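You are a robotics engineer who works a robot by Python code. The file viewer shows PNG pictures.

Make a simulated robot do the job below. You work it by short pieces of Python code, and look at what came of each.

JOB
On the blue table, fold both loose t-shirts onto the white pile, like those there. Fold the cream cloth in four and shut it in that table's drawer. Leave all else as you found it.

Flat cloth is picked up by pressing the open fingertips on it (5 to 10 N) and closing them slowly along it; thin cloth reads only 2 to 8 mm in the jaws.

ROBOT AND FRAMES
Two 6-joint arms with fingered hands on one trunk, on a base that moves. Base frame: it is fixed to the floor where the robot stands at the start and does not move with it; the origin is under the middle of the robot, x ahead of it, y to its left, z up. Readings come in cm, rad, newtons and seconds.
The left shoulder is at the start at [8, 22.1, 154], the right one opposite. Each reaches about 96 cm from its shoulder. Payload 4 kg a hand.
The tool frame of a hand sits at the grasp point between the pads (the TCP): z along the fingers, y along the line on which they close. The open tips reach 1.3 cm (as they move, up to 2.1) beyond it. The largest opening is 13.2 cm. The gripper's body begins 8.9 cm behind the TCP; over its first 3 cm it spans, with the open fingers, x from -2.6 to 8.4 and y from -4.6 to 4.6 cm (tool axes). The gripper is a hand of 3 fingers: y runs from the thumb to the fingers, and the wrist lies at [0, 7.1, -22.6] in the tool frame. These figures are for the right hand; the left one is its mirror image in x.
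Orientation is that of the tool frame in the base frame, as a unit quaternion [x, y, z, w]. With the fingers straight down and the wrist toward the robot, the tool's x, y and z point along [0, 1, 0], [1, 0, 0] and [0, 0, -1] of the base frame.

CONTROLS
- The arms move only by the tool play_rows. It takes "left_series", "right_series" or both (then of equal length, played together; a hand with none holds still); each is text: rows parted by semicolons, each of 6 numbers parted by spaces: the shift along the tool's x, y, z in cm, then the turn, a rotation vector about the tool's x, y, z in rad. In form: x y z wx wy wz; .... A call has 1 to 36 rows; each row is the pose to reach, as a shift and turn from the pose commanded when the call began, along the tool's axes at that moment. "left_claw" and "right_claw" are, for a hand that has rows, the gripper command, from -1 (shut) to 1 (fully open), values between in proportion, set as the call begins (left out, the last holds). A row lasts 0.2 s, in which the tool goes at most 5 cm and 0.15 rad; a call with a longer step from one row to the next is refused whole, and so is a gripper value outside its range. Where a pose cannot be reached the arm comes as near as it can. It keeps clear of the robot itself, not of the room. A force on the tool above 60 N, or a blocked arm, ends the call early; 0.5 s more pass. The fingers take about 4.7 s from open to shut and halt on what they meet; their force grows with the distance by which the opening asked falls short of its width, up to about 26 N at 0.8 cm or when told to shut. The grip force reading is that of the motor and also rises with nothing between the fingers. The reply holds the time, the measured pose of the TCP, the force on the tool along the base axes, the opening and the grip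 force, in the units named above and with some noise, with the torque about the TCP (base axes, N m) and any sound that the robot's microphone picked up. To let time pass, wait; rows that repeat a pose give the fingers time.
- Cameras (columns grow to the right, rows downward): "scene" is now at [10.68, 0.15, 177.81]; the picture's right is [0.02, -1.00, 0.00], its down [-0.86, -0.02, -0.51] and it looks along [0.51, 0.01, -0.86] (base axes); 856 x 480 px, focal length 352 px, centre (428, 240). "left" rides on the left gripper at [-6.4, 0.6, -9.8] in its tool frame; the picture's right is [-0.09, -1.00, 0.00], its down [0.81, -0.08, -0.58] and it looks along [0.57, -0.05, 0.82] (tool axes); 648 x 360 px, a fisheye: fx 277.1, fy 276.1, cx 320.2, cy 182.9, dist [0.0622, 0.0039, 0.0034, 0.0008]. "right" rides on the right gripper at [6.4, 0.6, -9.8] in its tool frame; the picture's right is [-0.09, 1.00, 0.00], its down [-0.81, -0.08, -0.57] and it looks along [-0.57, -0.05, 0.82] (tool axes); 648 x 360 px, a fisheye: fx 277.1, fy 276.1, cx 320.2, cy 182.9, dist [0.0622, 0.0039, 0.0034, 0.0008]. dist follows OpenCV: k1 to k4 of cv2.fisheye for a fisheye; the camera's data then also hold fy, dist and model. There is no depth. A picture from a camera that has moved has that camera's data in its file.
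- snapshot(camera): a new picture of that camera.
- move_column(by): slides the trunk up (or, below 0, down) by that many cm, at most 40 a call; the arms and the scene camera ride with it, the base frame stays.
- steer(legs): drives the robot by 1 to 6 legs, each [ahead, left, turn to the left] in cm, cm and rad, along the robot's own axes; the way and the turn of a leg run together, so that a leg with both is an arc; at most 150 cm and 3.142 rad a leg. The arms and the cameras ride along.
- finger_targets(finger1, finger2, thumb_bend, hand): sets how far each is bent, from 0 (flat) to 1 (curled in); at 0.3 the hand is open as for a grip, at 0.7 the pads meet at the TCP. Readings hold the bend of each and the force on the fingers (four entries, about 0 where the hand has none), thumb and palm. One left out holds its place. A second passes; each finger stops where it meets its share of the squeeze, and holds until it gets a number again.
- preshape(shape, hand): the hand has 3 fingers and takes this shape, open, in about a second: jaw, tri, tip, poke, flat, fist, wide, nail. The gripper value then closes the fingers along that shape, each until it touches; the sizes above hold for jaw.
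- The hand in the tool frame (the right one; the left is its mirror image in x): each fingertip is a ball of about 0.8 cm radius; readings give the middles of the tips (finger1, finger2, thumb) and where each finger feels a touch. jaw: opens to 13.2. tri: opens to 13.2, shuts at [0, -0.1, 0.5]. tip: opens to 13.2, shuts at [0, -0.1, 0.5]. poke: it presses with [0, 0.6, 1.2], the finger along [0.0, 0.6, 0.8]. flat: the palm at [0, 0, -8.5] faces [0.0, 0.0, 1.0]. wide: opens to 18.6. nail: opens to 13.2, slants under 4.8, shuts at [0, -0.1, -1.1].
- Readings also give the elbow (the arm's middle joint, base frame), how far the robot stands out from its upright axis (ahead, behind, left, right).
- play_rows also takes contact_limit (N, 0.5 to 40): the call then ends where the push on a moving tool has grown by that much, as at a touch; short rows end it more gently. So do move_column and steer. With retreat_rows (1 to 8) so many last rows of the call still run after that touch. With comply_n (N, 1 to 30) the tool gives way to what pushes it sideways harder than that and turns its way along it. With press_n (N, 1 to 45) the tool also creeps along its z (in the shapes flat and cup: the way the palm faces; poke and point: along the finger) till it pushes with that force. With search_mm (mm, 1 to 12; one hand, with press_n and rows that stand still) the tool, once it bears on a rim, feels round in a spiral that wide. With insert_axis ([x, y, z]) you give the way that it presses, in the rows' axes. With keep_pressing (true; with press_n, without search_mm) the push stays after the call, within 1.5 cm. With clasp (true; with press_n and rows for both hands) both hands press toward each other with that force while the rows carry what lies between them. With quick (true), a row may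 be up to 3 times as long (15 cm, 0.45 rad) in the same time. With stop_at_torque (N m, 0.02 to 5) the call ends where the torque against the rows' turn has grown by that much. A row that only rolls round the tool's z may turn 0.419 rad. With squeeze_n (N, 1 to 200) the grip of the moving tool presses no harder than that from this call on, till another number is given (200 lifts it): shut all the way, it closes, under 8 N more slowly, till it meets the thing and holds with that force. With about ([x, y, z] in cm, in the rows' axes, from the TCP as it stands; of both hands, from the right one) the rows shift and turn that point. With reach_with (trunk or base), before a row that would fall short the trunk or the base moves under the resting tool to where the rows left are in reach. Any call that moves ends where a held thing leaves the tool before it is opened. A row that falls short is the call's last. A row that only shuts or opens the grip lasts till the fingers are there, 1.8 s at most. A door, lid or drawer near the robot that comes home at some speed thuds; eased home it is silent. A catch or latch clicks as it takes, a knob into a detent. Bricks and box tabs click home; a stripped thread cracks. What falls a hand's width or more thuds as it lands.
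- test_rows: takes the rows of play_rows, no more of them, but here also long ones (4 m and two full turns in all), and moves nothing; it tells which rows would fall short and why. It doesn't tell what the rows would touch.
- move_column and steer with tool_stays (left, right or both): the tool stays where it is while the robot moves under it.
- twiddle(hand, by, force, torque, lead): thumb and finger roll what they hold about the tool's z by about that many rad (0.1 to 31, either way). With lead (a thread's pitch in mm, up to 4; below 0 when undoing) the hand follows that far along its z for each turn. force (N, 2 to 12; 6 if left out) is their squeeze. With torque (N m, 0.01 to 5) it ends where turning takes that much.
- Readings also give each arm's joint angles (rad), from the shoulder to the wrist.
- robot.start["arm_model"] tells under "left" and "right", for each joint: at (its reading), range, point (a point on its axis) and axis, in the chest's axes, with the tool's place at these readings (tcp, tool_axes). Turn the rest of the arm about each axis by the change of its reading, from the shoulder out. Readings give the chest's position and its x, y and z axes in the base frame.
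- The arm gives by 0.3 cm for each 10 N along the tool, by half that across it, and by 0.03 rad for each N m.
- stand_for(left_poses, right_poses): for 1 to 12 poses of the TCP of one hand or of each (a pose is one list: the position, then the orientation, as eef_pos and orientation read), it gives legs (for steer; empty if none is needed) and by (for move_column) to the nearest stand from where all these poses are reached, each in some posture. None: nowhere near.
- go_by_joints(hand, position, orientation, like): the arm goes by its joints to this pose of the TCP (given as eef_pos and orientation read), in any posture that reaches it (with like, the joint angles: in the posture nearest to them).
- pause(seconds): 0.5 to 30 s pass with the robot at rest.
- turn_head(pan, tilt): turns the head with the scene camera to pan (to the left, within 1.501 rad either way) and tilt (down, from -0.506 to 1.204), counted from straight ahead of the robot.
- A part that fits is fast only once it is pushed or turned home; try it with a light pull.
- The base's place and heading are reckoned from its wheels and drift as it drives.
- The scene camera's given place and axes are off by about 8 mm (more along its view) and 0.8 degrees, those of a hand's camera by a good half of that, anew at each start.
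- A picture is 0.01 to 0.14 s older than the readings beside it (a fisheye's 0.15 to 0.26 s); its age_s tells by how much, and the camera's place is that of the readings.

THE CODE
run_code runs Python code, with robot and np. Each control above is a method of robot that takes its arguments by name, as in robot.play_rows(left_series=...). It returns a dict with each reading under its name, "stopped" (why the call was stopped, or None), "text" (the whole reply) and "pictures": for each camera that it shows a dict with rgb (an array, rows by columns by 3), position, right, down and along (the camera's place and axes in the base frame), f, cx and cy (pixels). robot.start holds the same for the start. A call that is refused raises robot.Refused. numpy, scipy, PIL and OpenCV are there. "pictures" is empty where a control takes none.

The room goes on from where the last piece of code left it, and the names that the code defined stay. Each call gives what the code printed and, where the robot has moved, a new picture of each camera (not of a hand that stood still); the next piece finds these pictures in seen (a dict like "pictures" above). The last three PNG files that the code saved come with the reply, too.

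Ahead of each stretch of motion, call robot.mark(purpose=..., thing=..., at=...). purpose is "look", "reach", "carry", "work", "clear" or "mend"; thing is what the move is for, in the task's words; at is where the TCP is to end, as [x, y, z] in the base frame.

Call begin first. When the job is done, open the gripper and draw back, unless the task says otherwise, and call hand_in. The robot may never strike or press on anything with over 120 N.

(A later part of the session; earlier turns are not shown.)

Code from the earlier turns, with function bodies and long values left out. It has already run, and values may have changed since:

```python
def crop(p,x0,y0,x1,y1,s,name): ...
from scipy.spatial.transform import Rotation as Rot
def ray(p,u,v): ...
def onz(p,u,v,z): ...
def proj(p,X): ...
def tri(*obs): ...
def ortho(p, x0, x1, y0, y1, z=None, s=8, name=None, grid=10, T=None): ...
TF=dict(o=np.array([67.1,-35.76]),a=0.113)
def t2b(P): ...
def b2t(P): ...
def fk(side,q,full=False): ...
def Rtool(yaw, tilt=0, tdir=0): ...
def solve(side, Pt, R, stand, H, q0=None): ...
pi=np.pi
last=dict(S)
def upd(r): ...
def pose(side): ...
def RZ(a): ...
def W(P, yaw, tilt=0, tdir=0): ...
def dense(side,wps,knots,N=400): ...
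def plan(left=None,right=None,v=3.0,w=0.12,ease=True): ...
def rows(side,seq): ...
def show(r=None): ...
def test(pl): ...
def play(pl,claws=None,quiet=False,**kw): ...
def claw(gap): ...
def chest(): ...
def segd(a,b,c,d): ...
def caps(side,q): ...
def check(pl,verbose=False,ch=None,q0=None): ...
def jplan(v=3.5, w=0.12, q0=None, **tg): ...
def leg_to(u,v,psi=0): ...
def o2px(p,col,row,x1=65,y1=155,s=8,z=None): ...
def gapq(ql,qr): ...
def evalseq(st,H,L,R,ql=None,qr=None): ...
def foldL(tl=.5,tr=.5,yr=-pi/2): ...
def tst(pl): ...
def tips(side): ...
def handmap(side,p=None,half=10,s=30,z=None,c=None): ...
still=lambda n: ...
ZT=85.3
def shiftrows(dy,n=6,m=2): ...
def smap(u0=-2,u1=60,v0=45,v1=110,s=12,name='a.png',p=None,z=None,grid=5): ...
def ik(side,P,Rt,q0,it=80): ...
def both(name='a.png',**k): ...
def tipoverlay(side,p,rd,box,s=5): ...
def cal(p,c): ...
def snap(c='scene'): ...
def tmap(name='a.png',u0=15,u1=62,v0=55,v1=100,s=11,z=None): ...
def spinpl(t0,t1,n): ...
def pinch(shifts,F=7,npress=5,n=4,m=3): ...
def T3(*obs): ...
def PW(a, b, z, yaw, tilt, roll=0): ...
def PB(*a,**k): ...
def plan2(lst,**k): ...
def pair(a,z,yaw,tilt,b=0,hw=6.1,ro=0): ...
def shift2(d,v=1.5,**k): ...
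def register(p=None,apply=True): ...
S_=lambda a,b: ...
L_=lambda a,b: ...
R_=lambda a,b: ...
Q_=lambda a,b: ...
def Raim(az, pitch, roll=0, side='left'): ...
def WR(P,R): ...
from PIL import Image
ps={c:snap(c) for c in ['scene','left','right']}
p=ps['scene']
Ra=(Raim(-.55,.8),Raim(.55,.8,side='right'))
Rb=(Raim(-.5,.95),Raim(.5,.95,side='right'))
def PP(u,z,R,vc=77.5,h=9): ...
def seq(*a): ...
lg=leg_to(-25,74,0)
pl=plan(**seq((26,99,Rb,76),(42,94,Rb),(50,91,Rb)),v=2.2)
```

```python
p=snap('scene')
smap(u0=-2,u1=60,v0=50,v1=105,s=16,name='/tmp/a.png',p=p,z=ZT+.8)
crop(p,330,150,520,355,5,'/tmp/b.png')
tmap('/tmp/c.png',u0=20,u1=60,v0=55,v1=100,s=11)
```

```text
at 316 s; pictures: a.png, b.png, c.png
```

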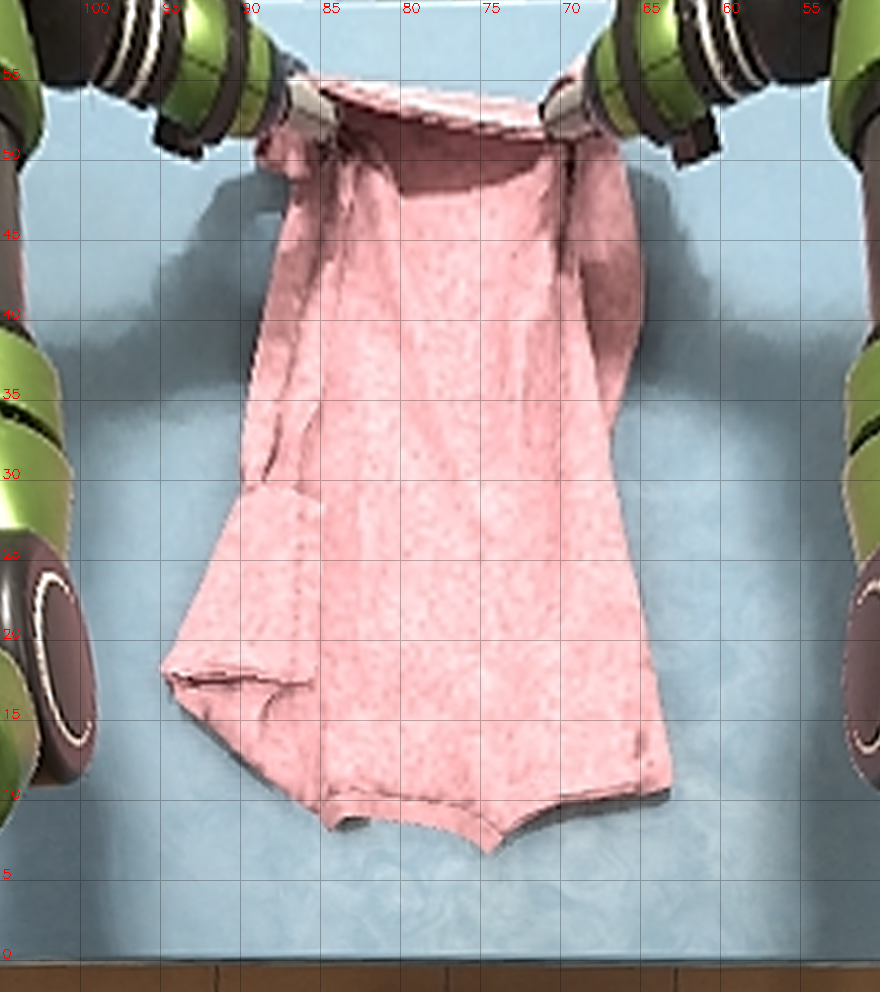

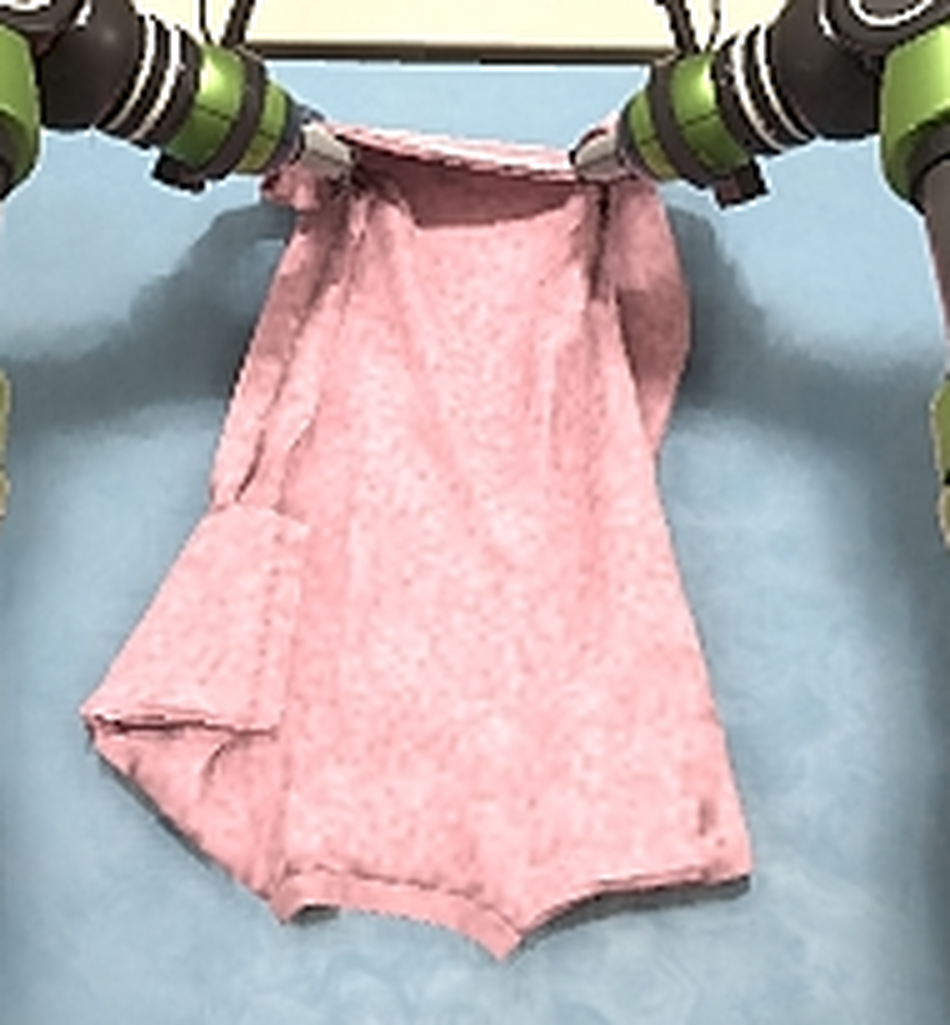

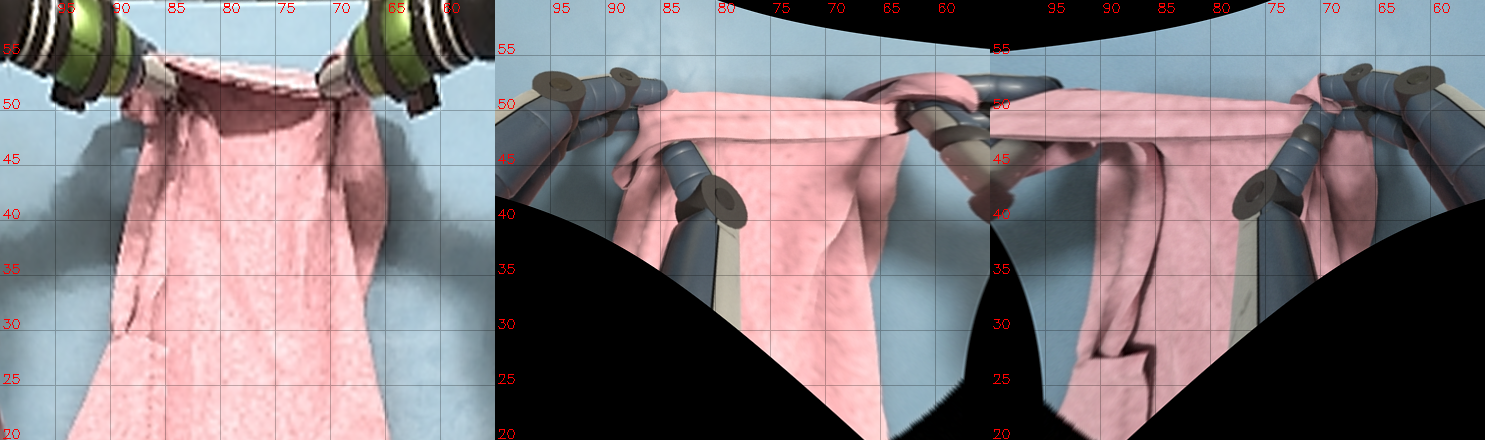

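```python
robot.mark(purpose='work',thing='pink t-shirt (lay the hem down)',at=list(map(float,t2b([51,84,88]))))
pl=plan(**seq((50.5,90,Rb,82),(51,87.8,Rb,84.5)),v=1.8);check(pl)
if tst(pl):
    play(pl,quiet=True)
    robot.mark(purpose='clear',thing='pink t-shirt',at=list(map(float,t2b([51,84,88]))))
    upd(robot.play_rows(left_series=still(2),right_series=still(2),left_claw=claw(4),right_claw=claw(4)));show()
print(b2t(tips('left')),b2t(tips('right')))
p=snap('scene')
crop(p,310,140,500,355,5,'/tmp/b.png')
```

```text
left rows 7 maxerr 0.01@4 margins [1.71 1.46 0.66 1.96 0.46 2.24] qend [ 0.16  0.7   0.    0.7   0.9  -1.51  0.56] maxdq 0.07
right rows 7 maxerr 0.01@4 margins [1.69 1.45 0.65 1.94 0.58 2.15] qend [-0.18  0.71  0.    0.68  0.92 -1.24  0.77] maxdq 0.08
arm gap min 12.0@2
['every row is in reach']
t 320.1 stopped: None
  left T [51.09 93.48 87.91] yaw 1.07 z [ 0.51 -0.28 -0.81] F [-0.7, -1.2, 0.8] gap 4.18 gf 0.1 ff [0.0, 0.1, 0.0, 0.0, 0.0, 0.0]
  right T [51.13 75.47 87.85] yaw -1.07 z [ 0.51  0.28 -0.82] F [-1.5, -1.9, -2.0] gap 4.14 gf 0.0 ff [0.0, 0.1, 0.0, 0.1, 0.0, 0.0]
  | left_mean force: [-0.7, -1.48, 0.86] | right_mean force: [-1.69, -1.72, -1.82] | left joints allow a turn about the tool's z of: [3.84, -1.92] | right joints allow a turn about the tool's z of: [1.571, -4.189] | stops so far: 1
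[[53.54 95.42 88.18]
 [51.83 96.26 86.77]
 [49.85 90.74 87.57]] [[53.59 73.57 88.16]
 [51.87 72.66 86.69]
 [49.85 78.2  87.58]]
at 320 s; pictures: scene, right, left, b.png
```

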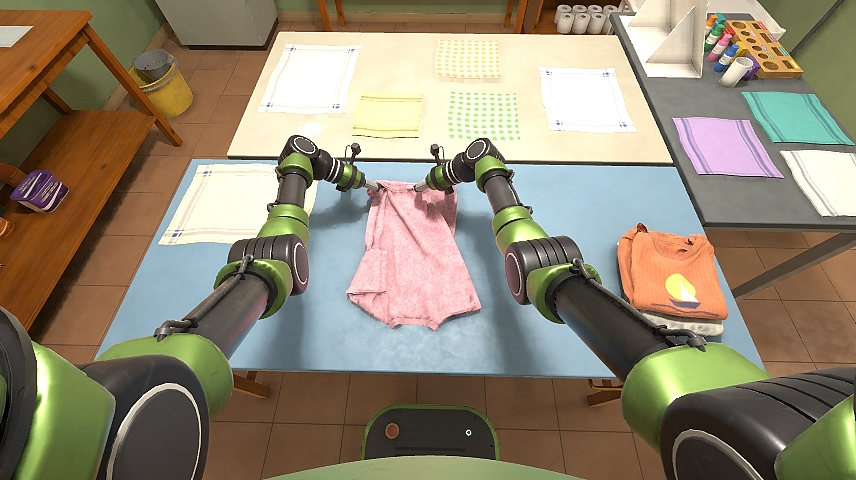

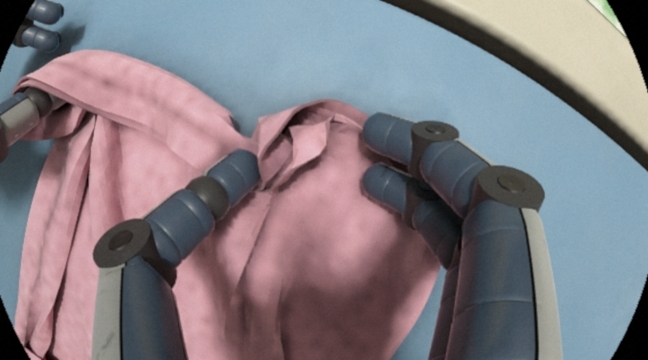

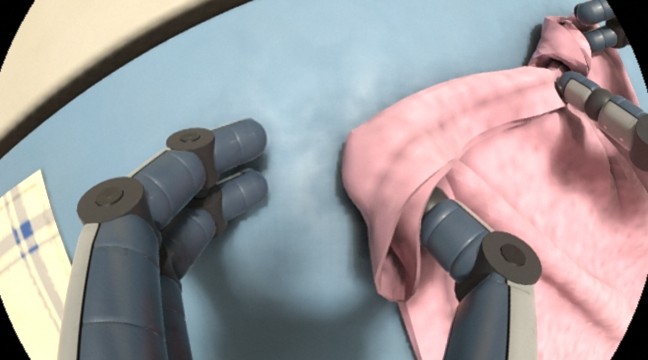

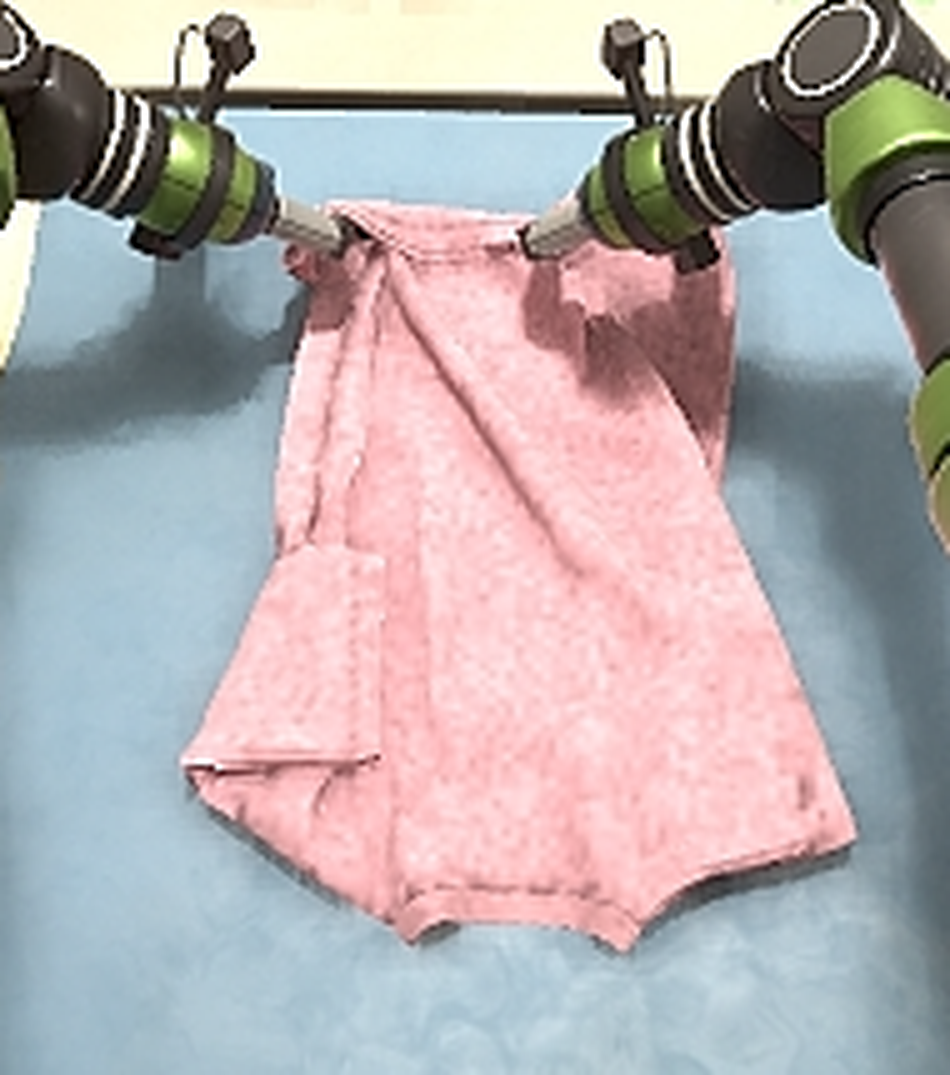

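```python
for c,n in (('left','a'),('right','b')):
    p=snap(c);crop(p,120,0,648,360,2.2,f'/tmp/{n}.png') if c=='left' else crop(p,0,0,528,360,2.2,f'/tmp/{n}.png')
tmap('/tmp/c.png',u0=25,u1=62,v0=60,v1=100,s=13)
```

```text
at 320 s; pictures: a.png, b.png, c.png
```

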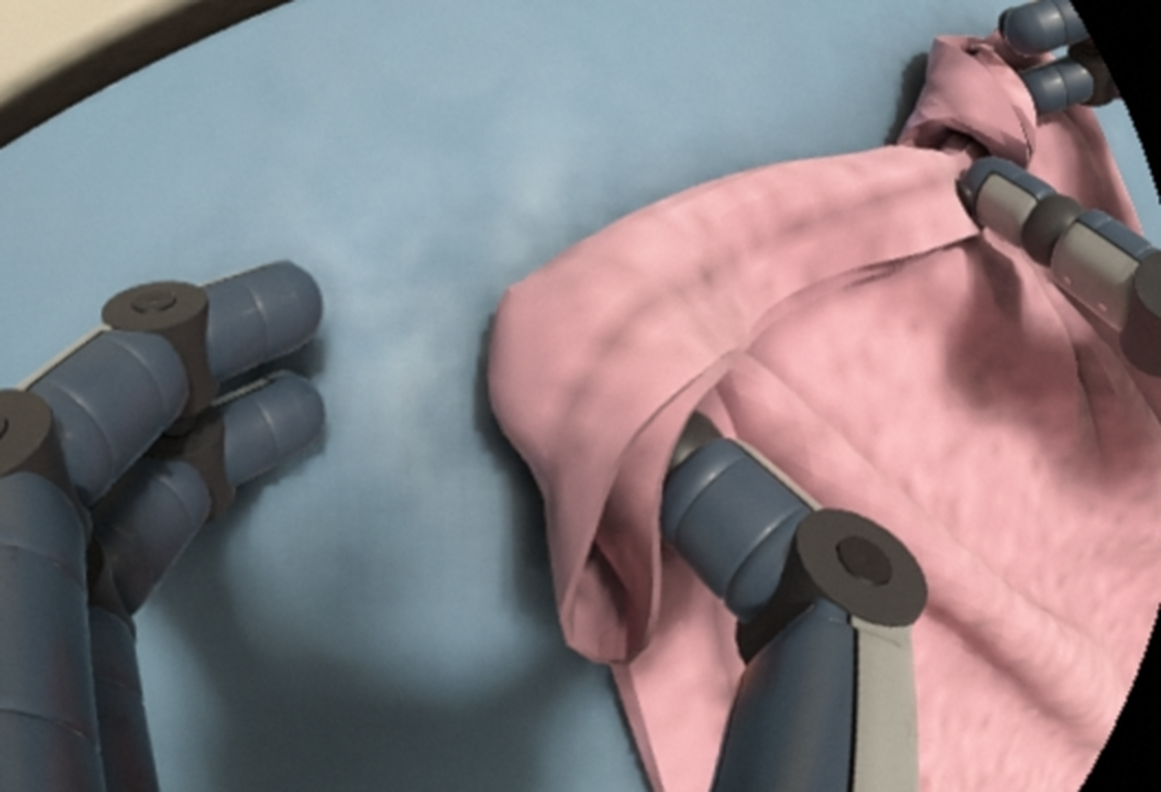

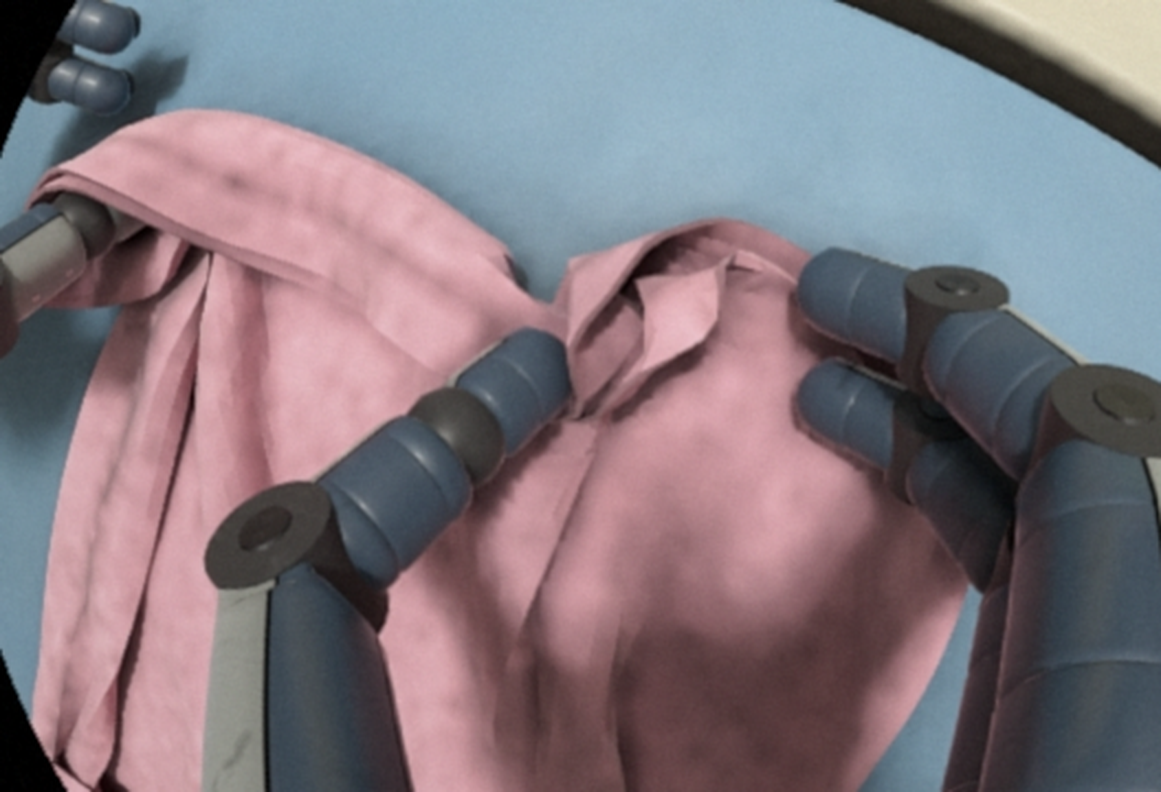

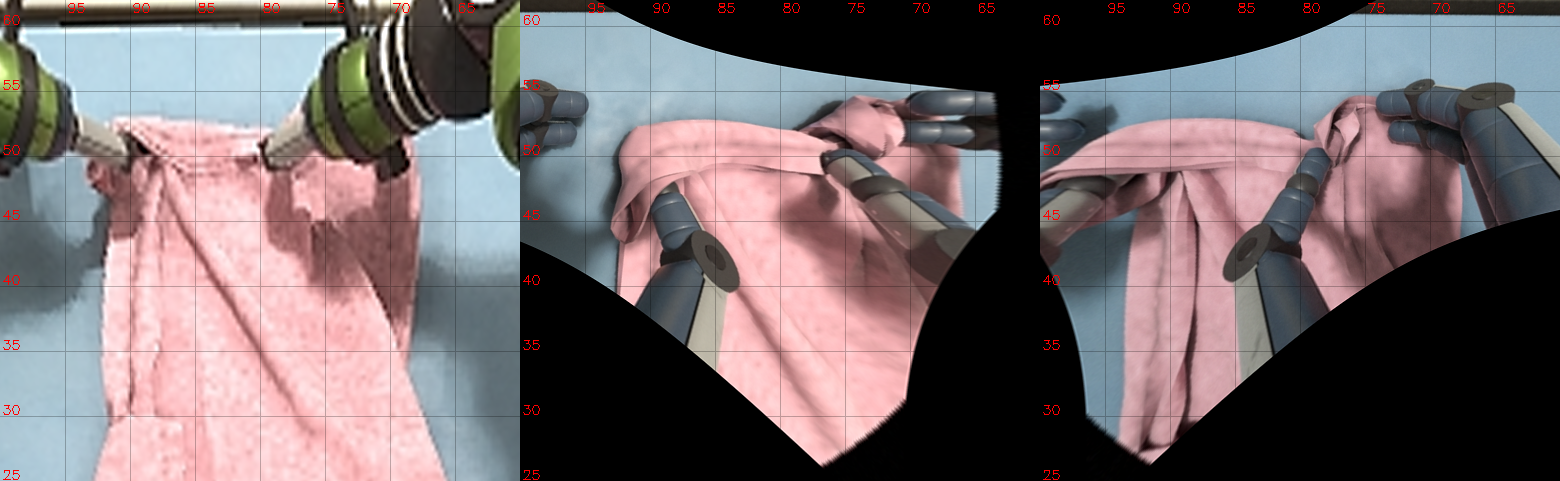

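```python
robot.mark(purpose='work',thing='pink t-shirt (turn the hem rim out)',at=list(map(float,t2b([59,97,89]))))
Rc_=Raim(-.4,.75)
Lw=[WR((53,94.5,89.2),Rb[0]),WR((56,95.8,89.6),Raim(-.45,.8)),WR((59.3,97.3,89),Raim(-.4,.62)),WR((59,98.5,94),Raim(-.4,.7))]
Rw=[WR((51,75.3,90.5),Rb[1]),WR((50.5,74,93),Rb[1]),WR((49.5,71,95),Raim(.3,1.1,side='right')),WR((48,68,97),Raim(.2,1.2,side='right'))]
pl=plan(left=Lw,right=Rw,v=1.5);check(pl)
print(min(b2t(P+R@np.array(t))[2] for P,R in pl['left'] for t in last['left_fingertips']))
tst(pl)
```

```text
left rows 13 maxerr 15.95@7 margins [1.63 1.18 0.33 1.65 0.5  2.44] qend [ 0.24  0.95  0.    0.36  1.1  -1.32  0.25] maxdq 0.12
right rows 13 maxerr 0.02@8 margins [1.69 1.46 0.68 1.95 0.48 1.56] qend [-0.12  0.6   0.    1.23  0.72 -1.53  1.44] maxdq 0.11
arm gap min 12.3@0
87.1802058785557
['left hand would fall short: row 5, 6, 7, 8, 9, 10, 11, 12 (row 5: the arm is stretched; short by 0.5 cm and 0.017 rad; the last pose is in reach with the trunk moved by -15.0 cm; with reach_with the robot looks for a place from which the rows are in reach)']
at 320 s; pictures: scene
```

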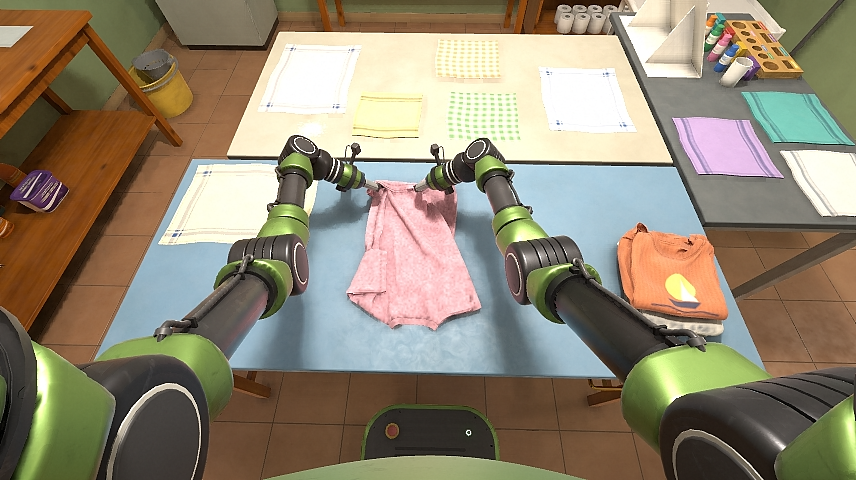

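```python
Lw=[WR((52,93.8,88.7),Rb[0]),WR((53,94,89.2),Raim(-.5,.9))]
Rw=[WR((50.5,74.5,91),Rb[1]),WR((45,66,96),Raim(.25,1.15,side='right'))]
pl=plan(left=Lw,right=Rw,v=2.5);check(pl)
if tst(pl):
    play(pl,quiet=True)
    upd(robot.steer(legs=[leg_to(-18.5,78.5,0)]));show()
p=snap('scene')
crop(p,320,150,520,385,4.5,'/tmp/b.png')
```

```text
left rows 9 maxerr 0.02@3 margins [1.7  1.4  0.56 1.93 0.5  2.44] qend [ 0.17  0.77  0.    0.6   0.93 -1.48  0.5 ] maxdq 0.03
right rows 9 maxerr 0.02@0 margins [1.69 1.47 0.71 1.96 0.43 1.63] qend [-0.08  0.48  0.    1.39  0.76 -1.58  1.37] maxdq 0.13
arm gap min 12.3@0
['every row is in reach']
t 328.3 stopped: None
  left T [59.16 98.16 89.18] yaw 1.07 z [ 0.54 -0.3  -0.78] F [-0.7, -1.1, 0.6] gap 4.18 gf 0.0 ff [0.0, 0.1, 0.0, 0.1, 0.1, 0.0]
  right T [50.95 70.19 95.99] yaw -1.33 z [ 0.4   0.1  -0.91] F [-1.0, -1.5, -1.3] gap 4.09 gf 0.1 ff [0.0, 0.0, 0.1, 0.1, 0.0, 0.1]
  | stops so far: 1
at 328 s; pictures: scene, right, left, b.png
```

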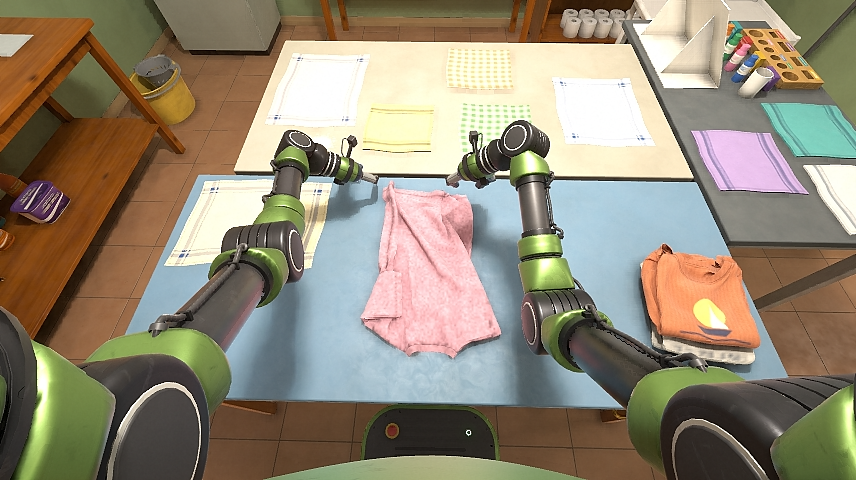

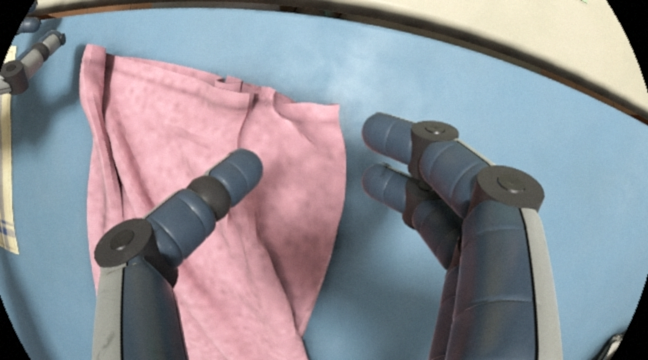

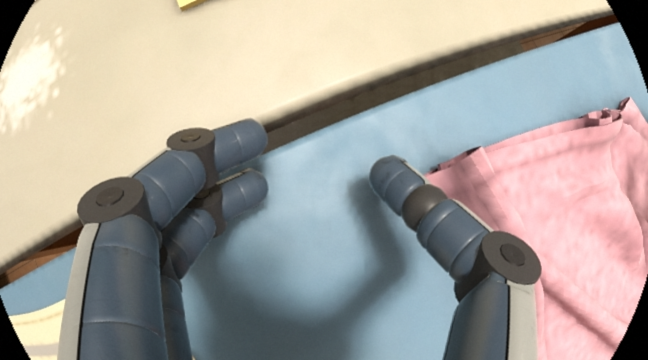

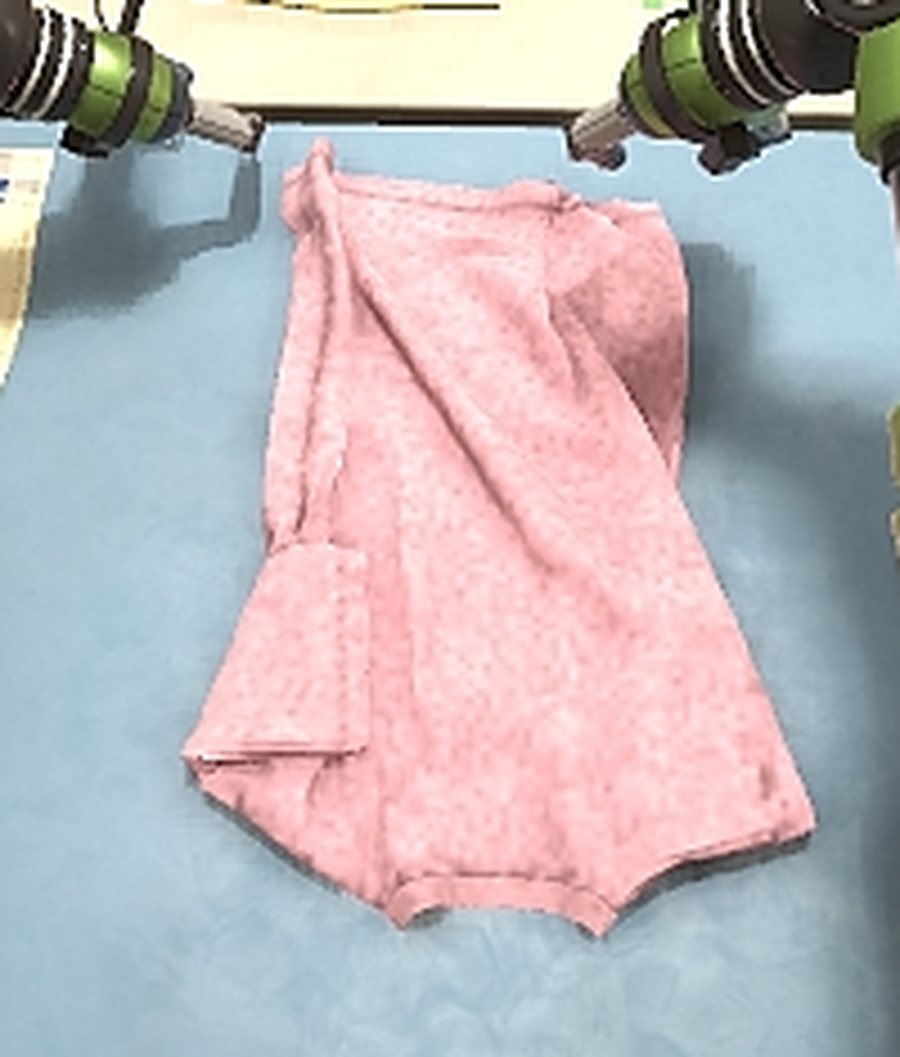

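```python
register();show()
p=snap('scene')
smap(u0=0,u1=62,v0=52,v1=105,s=15,name='/tmp/a.png',p=p,z=ZT+.8)
tmap('/tmp/c.png',u0=30,u1=62,v0=60,v1=100,s=13,z=ZT+.7)
pr=snap('right');crop(pr,40,20,400,360,3,'/tmp/b.png')
```

```text
reg [0.1239, 0.0056, 0.0018] n 129 42 res 0.11
reg [-0.0136, 0.0106, -0.0002] n 129 43 res 0.10
t 328.3 stopped: None
  left T [59.21 98.05 89.18] yaw 1.07 z [ 0.54 -0.3  -0.78] F [-0.7, -1.1, 0.6] gap 4.18 gf 0.0 ff [0.0, 0.1, 0.0, 0.1, 0.1, 0.0]
  right T [50.95 70.09 95.99] yaw -1.33 z [ 0.4   0.1  -0.91] F [-1.0, -1.5, -1.3] gap 4.09 gf 0.1 ff [0.0, 0.0, 0.1, 0.1, 0.0, 0.1]
  | stops so far: 1
at 328 s; pictures: a.png, c.png, b.png
```

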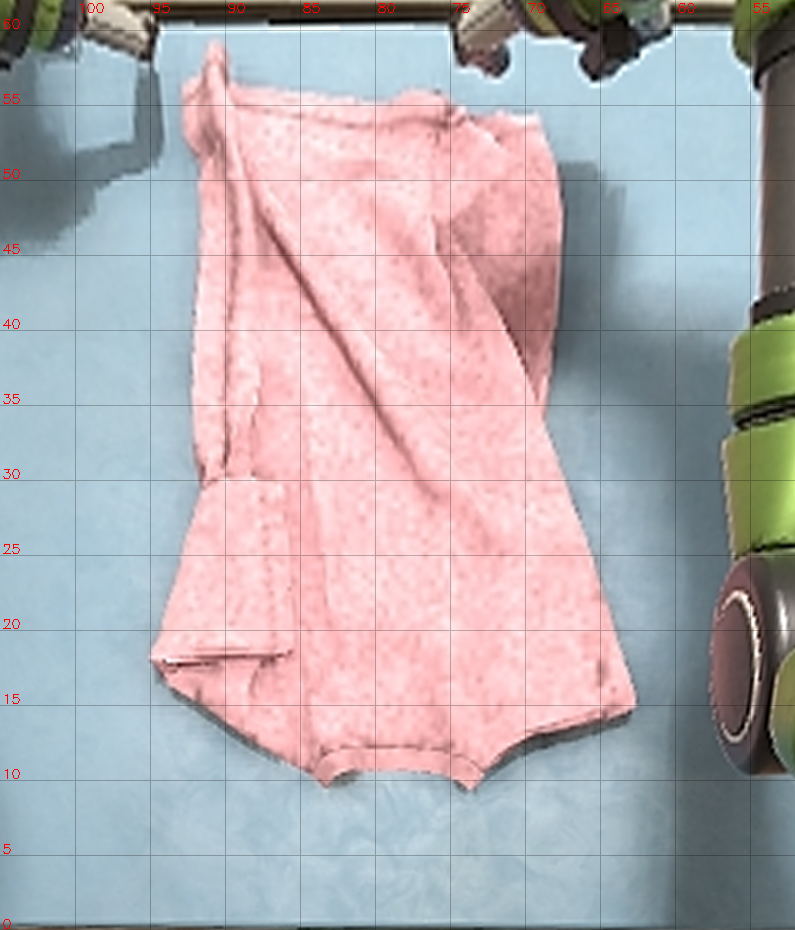

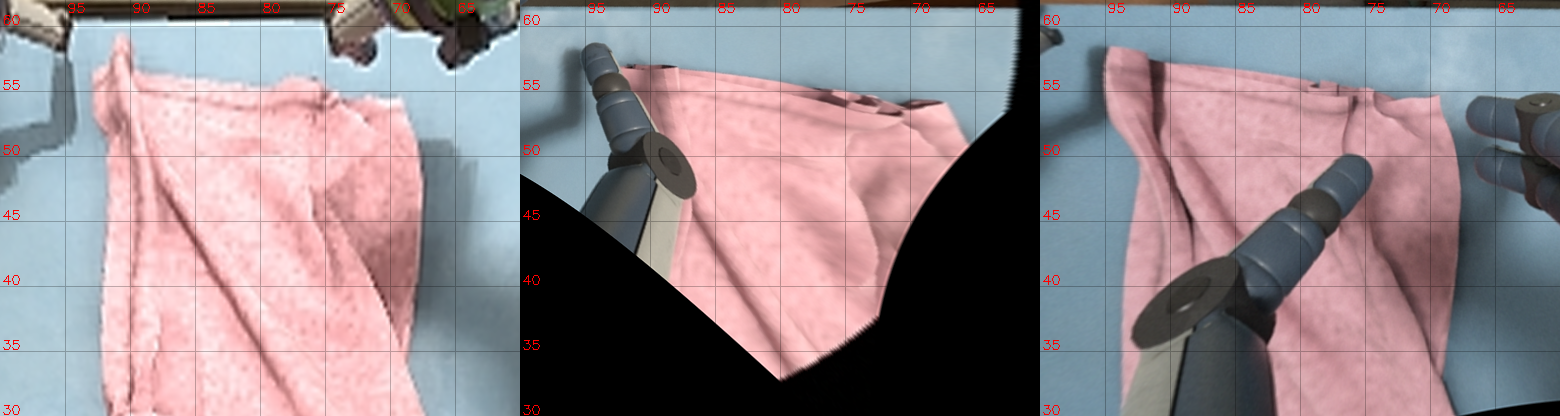

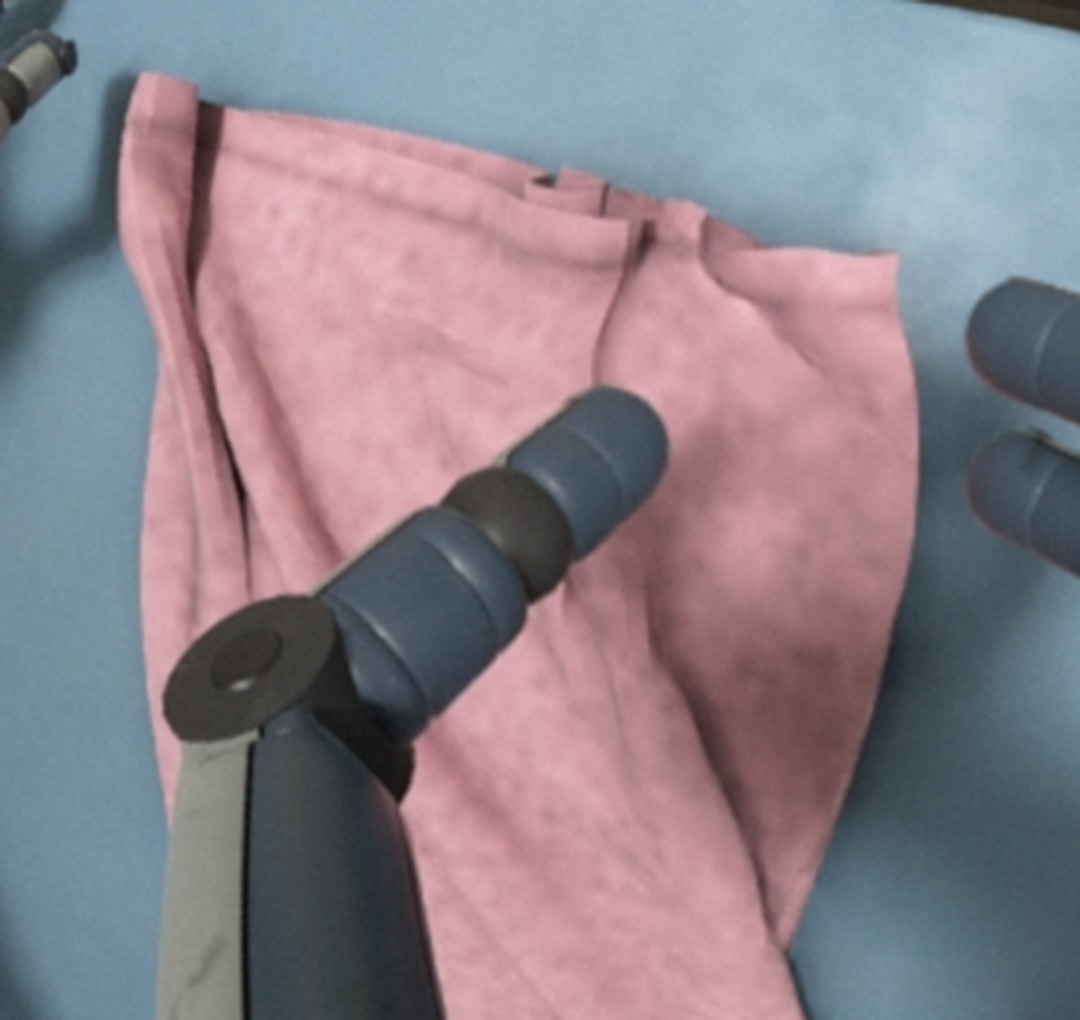

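```python
robot.mark(purpose='reach',thing='pink t-shirt (hem corners)',at=list(map(float,t2b([52.5,93,87]))))
Lw=[WR((57.5,97.5,93),Raim(-.4,1.0)),W((52.5,93.5,94),pi/2)]
Rw=[WR((51.2,70.5,94),Raim(.2,1.25,side='right')),W((52,71.1,90),-pi/2)]
pl=plan(left=Lw,right=Rw,v=2.5);check(pl)
if tst(pl): play(pl,claws=dict(left=claw(3),right=claw(3)))
both('/tmp/a.png',half=9,s=32)
```

```text
left rows 10 maxerr 0.01@9 margins [1.7  1.41 0.68 1.94 0.37 1.37] qend [ 0.    0.75  0.    0.91  0.7  -1.64  1.63] maxdq 0.19
right rows 10 maxerr 0.01@7 margins [1.74 1.39 0.73 2.11 0.44 1.36] qend [-0.12  0.77  0.    0.76  0.7  -1.46  1.64] maxdq 0.09
arm gap min 13.8@9
['every row is in reach']
t 331.1 stopped: None
  left T [52.46 93.49 94.  ] yaw 1.57 z [ 0.  0. -1.] F [0.0, -0.3, 0.5] gap 2.99 gf 0.0 ff [0.0, 0.0, 0.0, 0.1, 0.1, 0.0]
  right T [52.09 71.07 89.94] yaw -1.57 z [-0.  0. -1.] F [-0.5, 0.4, -1.9] gap 3.04 gf 0.1 ff [0.0, 0.0, 0.0, 0.0, 0.0, 0.1]
  | left joints allow a turn about the tool's z of: [0.698, -1.222] | right joints allow a turn about the tool's z of: [1.222, -0.349] | stops so far: 1
at 331 s; pictures: scene, right, left, a.png
```

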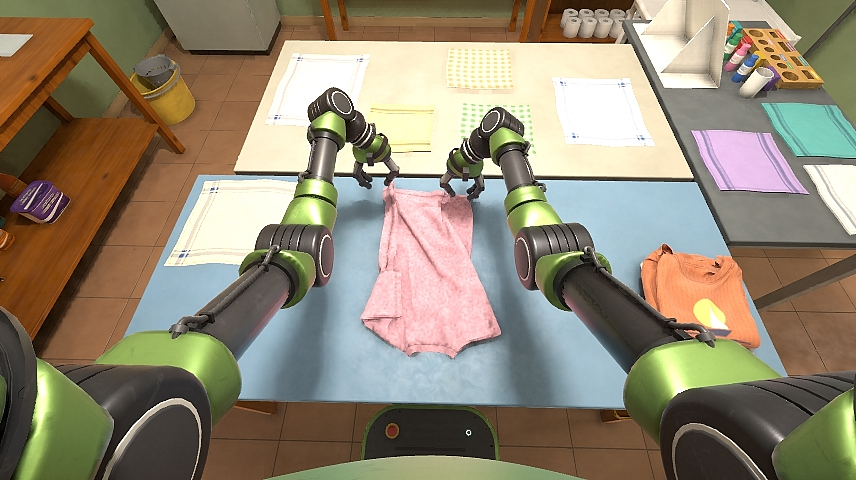

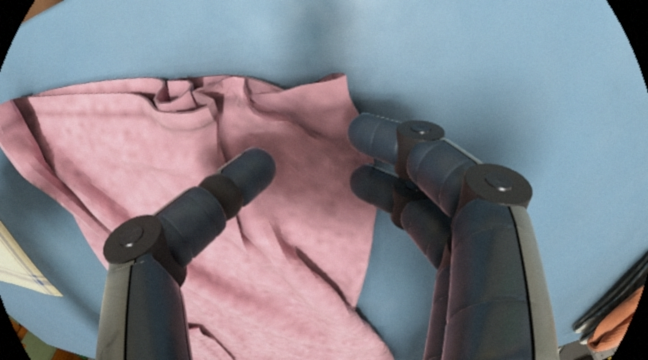

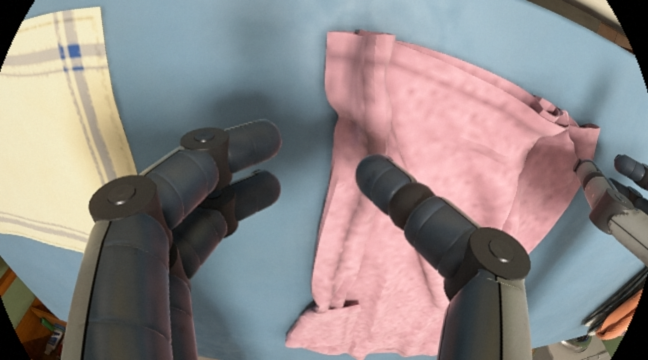

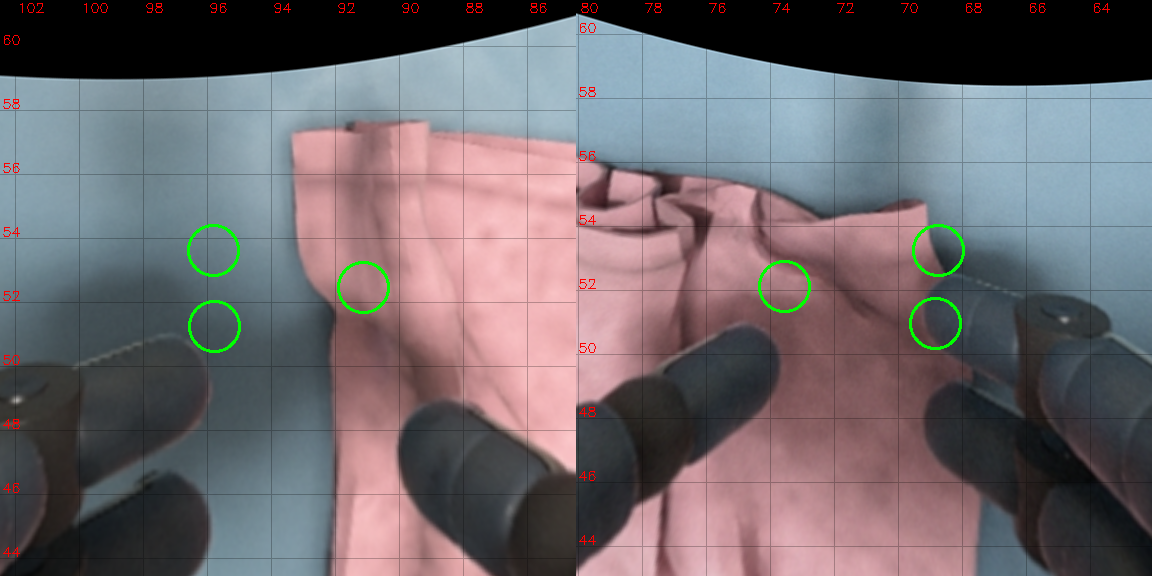

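```python
RLt=Rtool(pi/2,.15,pi/2);print(RLt[:,2],RLt[:,1])
th=np.array(last['left_fingertips'][2])
Pl=np.array([54.8,92.4,87.6])-RLt@th
pl=plan(left=[WR(Pl+[0,0,2.5],RLt),WR(Pl,RLt)],right=[W((51.8,71.3,88.5),-pi/2),W((51.8,71.3,87.1),-pi/2)],v=2);check(pl)
if tst(pl):
    play(pl,quiet=True)
    robot.mark(purpose='work',thing='pink t-shirt (stretch the hem)',at=list(map(float,t2b([53.5,65.5,87]))))
    upd(robot.play_rows(left_series=still(5),right_series=still(5),press_n=7));show()
    print(b2t(tips('left')),b2t(tips('right')))
    upd(robot.play_rows(right_series=shiftrows(-1.4,4,3),right_claw=-1,press_n=7));show()
both('/tmp/a.png',half=9,s=32)
```

```text
[ 0.    0.15 -0.99] [0.   0.99 0.15]
left rows 6 maxerr 0.02@1 margins [1.83 1.23 0.39 2.19 0.39 1.38] qend [-0.03  0.93  0.    0.43  0.56 -1.37  1.49] maxdq 0.12
right rows 6 maxerr 0.02@5 margins [1.74 1.38 0.61 2.16 0.55 1.37] qend [-0.13  0.79  0.    0.64  0.71 -1.38  1.57] maxdq 0.04
arm gap min 13.1@5
['every row is in reach']
t 335.2 stopped: None
  left T [54.8  94.88 87.02] yaw 1.57 z [-0.    0.14 -0.99] F [0.0, -0.3, 1.3] gap 2.99 gf 0.1 ff [0.1, 0.0, 0.0, 0.1, 0.1, 0.0]
  right T [51.91 71.36 86.57] yaw -1.57 z [ 0.  0. -1.] F [-1.9, -0.2, 8.5] gap 2.97 gf 0.0 ff [0.1, 0.0, 0.0, 0.0, 0.0, 0.0]
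  | left_mean force: [0.04, -0.39, 0.13] | right_mean force: [-1.37, 0.1, 5.14] | left joints allow a turn about the tool's z of: [0.0, -1.222] | right joints allow a turn about the tool's z of: [1.222, -0.175] | stops so far: 1
[[55.99 97.26 86.86]
 [53.6  97.21 86.9 ]
 [54.82 92.59 86.27]] [[53.09 69.05 86.12]
 [50.72 69.15 86.02]
 [51.92 73.63 86.16]]
t 337.3 stopped: None
  left T [54.83 94.86 87.  ] yaw 1.57 z [-0.    0.14 -0.99] F [-0.3, -0.1, 1.5] gap 3.08 gf 0.1 ff [0.0, 0.1, 0.0, 0.0, 0.1, 0.0]
  right T [51.97 72.69 86.64] yaw -1.57 z [ 0. -0. -1.] F [0.4, -1.0, 6.8] gap 0.0 gf 25.7 ff [0.0, 0.0, 0.1, 0.0, 0.1, 0.1]
  | left_mean force: [-0.1, -0.06, 1.43] | right_mean force: [0.28, -1.15, 7.98] | right joints allow a turn about the tool's z of: [1.222, -0.175] | stops so far: 1
at 338 s; pictures: scene, right, left, a.png
```

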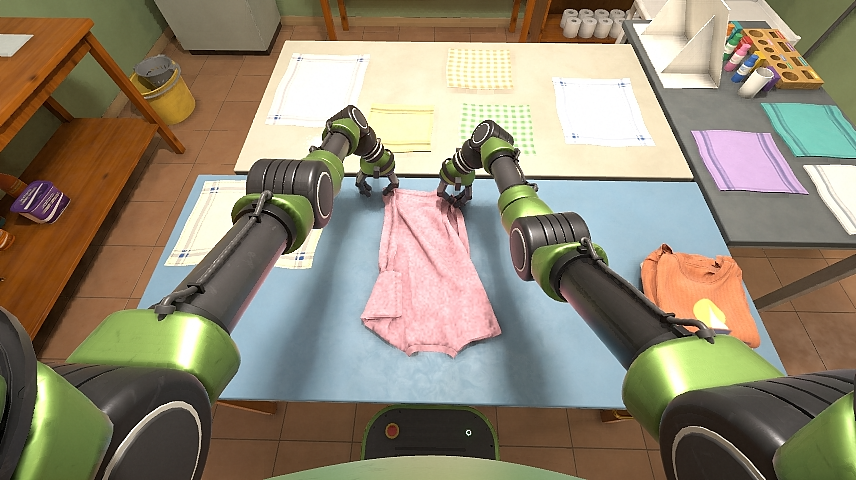

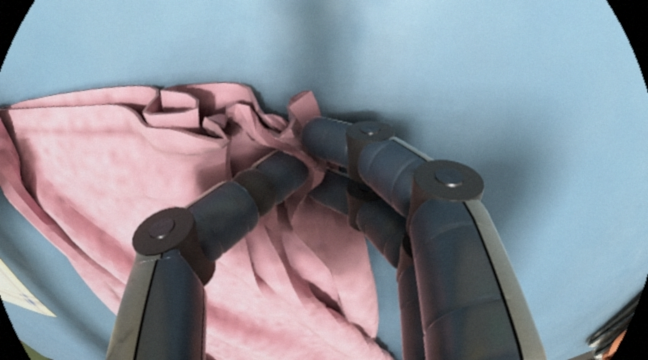

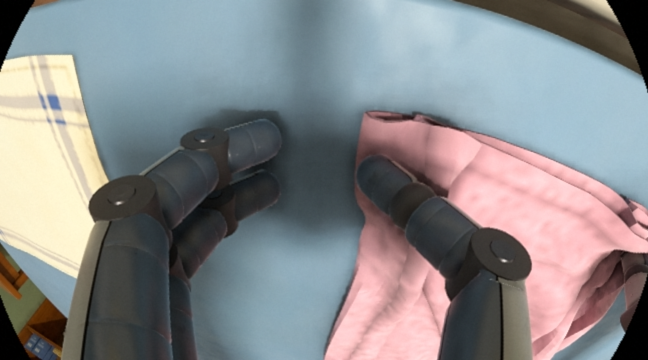

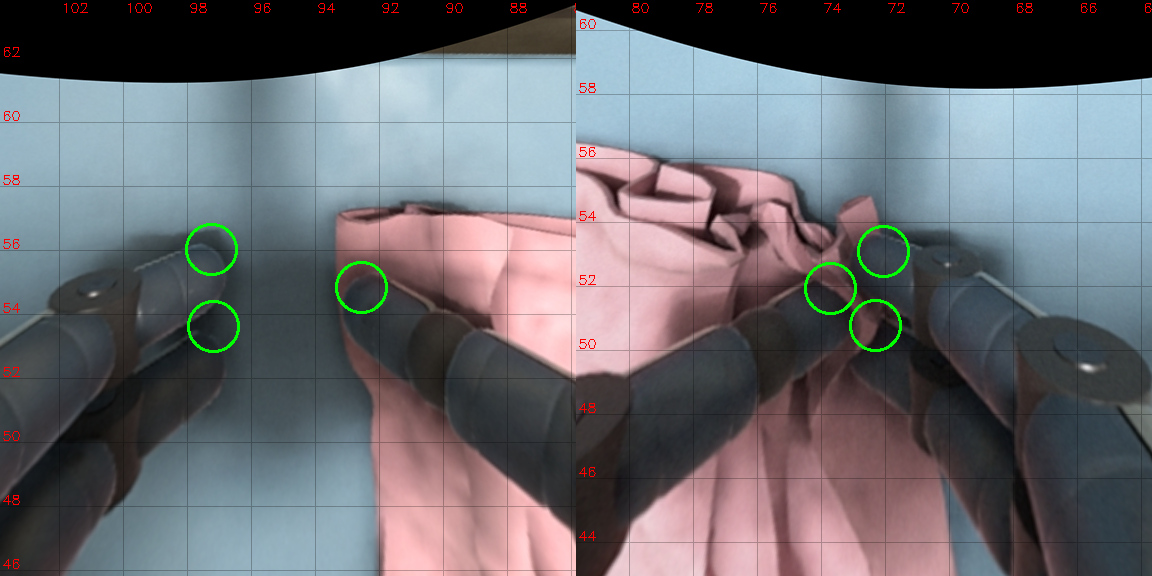

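```python
th=np.array(last['left_fingertips'][2]);p0,R0=pose('left');tb=p0+R0@th
ax=RZ(TF['a'])@np.array([0,-1,0.])   # lean fingers forward
Ls=[]
for k in (.1,.2,.28,.28,.28):
    R=Rot.from_rotvec(ax*k).as_matrix()@R0;Ls.append((tb-R@th,R))
print(RZ(-TF['a'])@Ls[-1][1][:,2])
pl=dict(left=Ls);check(pl)
play(pl,press_n=5,keep_pressing=True)
print(b2t(tips('left')))
pl=plan(right=[W((52.3,71,88.2),-pi/2),W((53.3,66,88.3),-pi/2),W((53.5,63.5,88),-pi/2)],v=1.5);check(pl)
play(pl)
p=snap('scene')
smap(u0=0,u1=62,v0=52,v1=105,s=15,name='/tmp/a.png',p=p,z=ZT+.8)
```

```text
[ 0.27  0.14 -0.95]
left rows 5 maxerr 0.01@0 margins [1.84 1.37 0.62 2.3  0.64 1.52] qend [-0.03  0.6   0.    0.97  0.56 -1.32  1.45] maxdq 0.20
arm gap min 11.8@2
t 338.2 stopped: None
  left T [54.85 94.86 87.04] yaw 1.57 z [-0.    0.14 -0.99] F [-0.6, -0.7, 2.3] gap 2.86 gf 0.0 ff [0.1, 0.1, 0.0, 0.1, 0.0, 0.0]
  right T [51.93 72.72 86.55] yaw -1.57 z [ 0.  0. -1.] F [0.4, -0.3, 5.6] gap 0.0 gf 26.0 ff [0.0, 0.0, 0.1, 0.0, 0.0, 0.0]
  | left_still pressing with: 5 | left hand out of reach, approached as far as the arm can: row 1 (row 1: the arm is stretched; short by 0.1 cm and 0.105 rad) | left joints allow a turn about the tool's z of: [0.0, -1.222] | stops so far: 1
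[[56.04 97.24 86.87]
 [53.65 97.19 86.92]
 [54.84 92.59 86.18]]
right rows 9 maxerr 0.02@2 margins [1.73 1.3  0.5  2.15 0.57 1.42] qend [-0.    0.86  0.    0.53  0.71 -1.43  1.45] maxdq 0.05
arm gap min 12.3@0
t 341.5 stopped: None
  left T [54.89 94.85 86.95] yaw 1.57 z [-0.    0.14 -0.99] F [-0.6, -0.4, 4.1] gap 2.99 gf 0.1 ff [0.0, 0.0, 0.1, 0.0, 0.0, 0.1]
  right T [53.39 63.57 87.69] yaw -1.58 z [-0.  0. -1.] F [-0.6, 1.4, -1.1] gap 0.0 gf 25.9 ff [0.1, 0.0, 0.0, 0.0, 0.1, 0.1]
  | left_still pressing with: 5 | right joints allow a turn about the tool's z of: [1.222, -0.175] | stops so far: 1
at 342 s; pictures: scene, right, a.png
```

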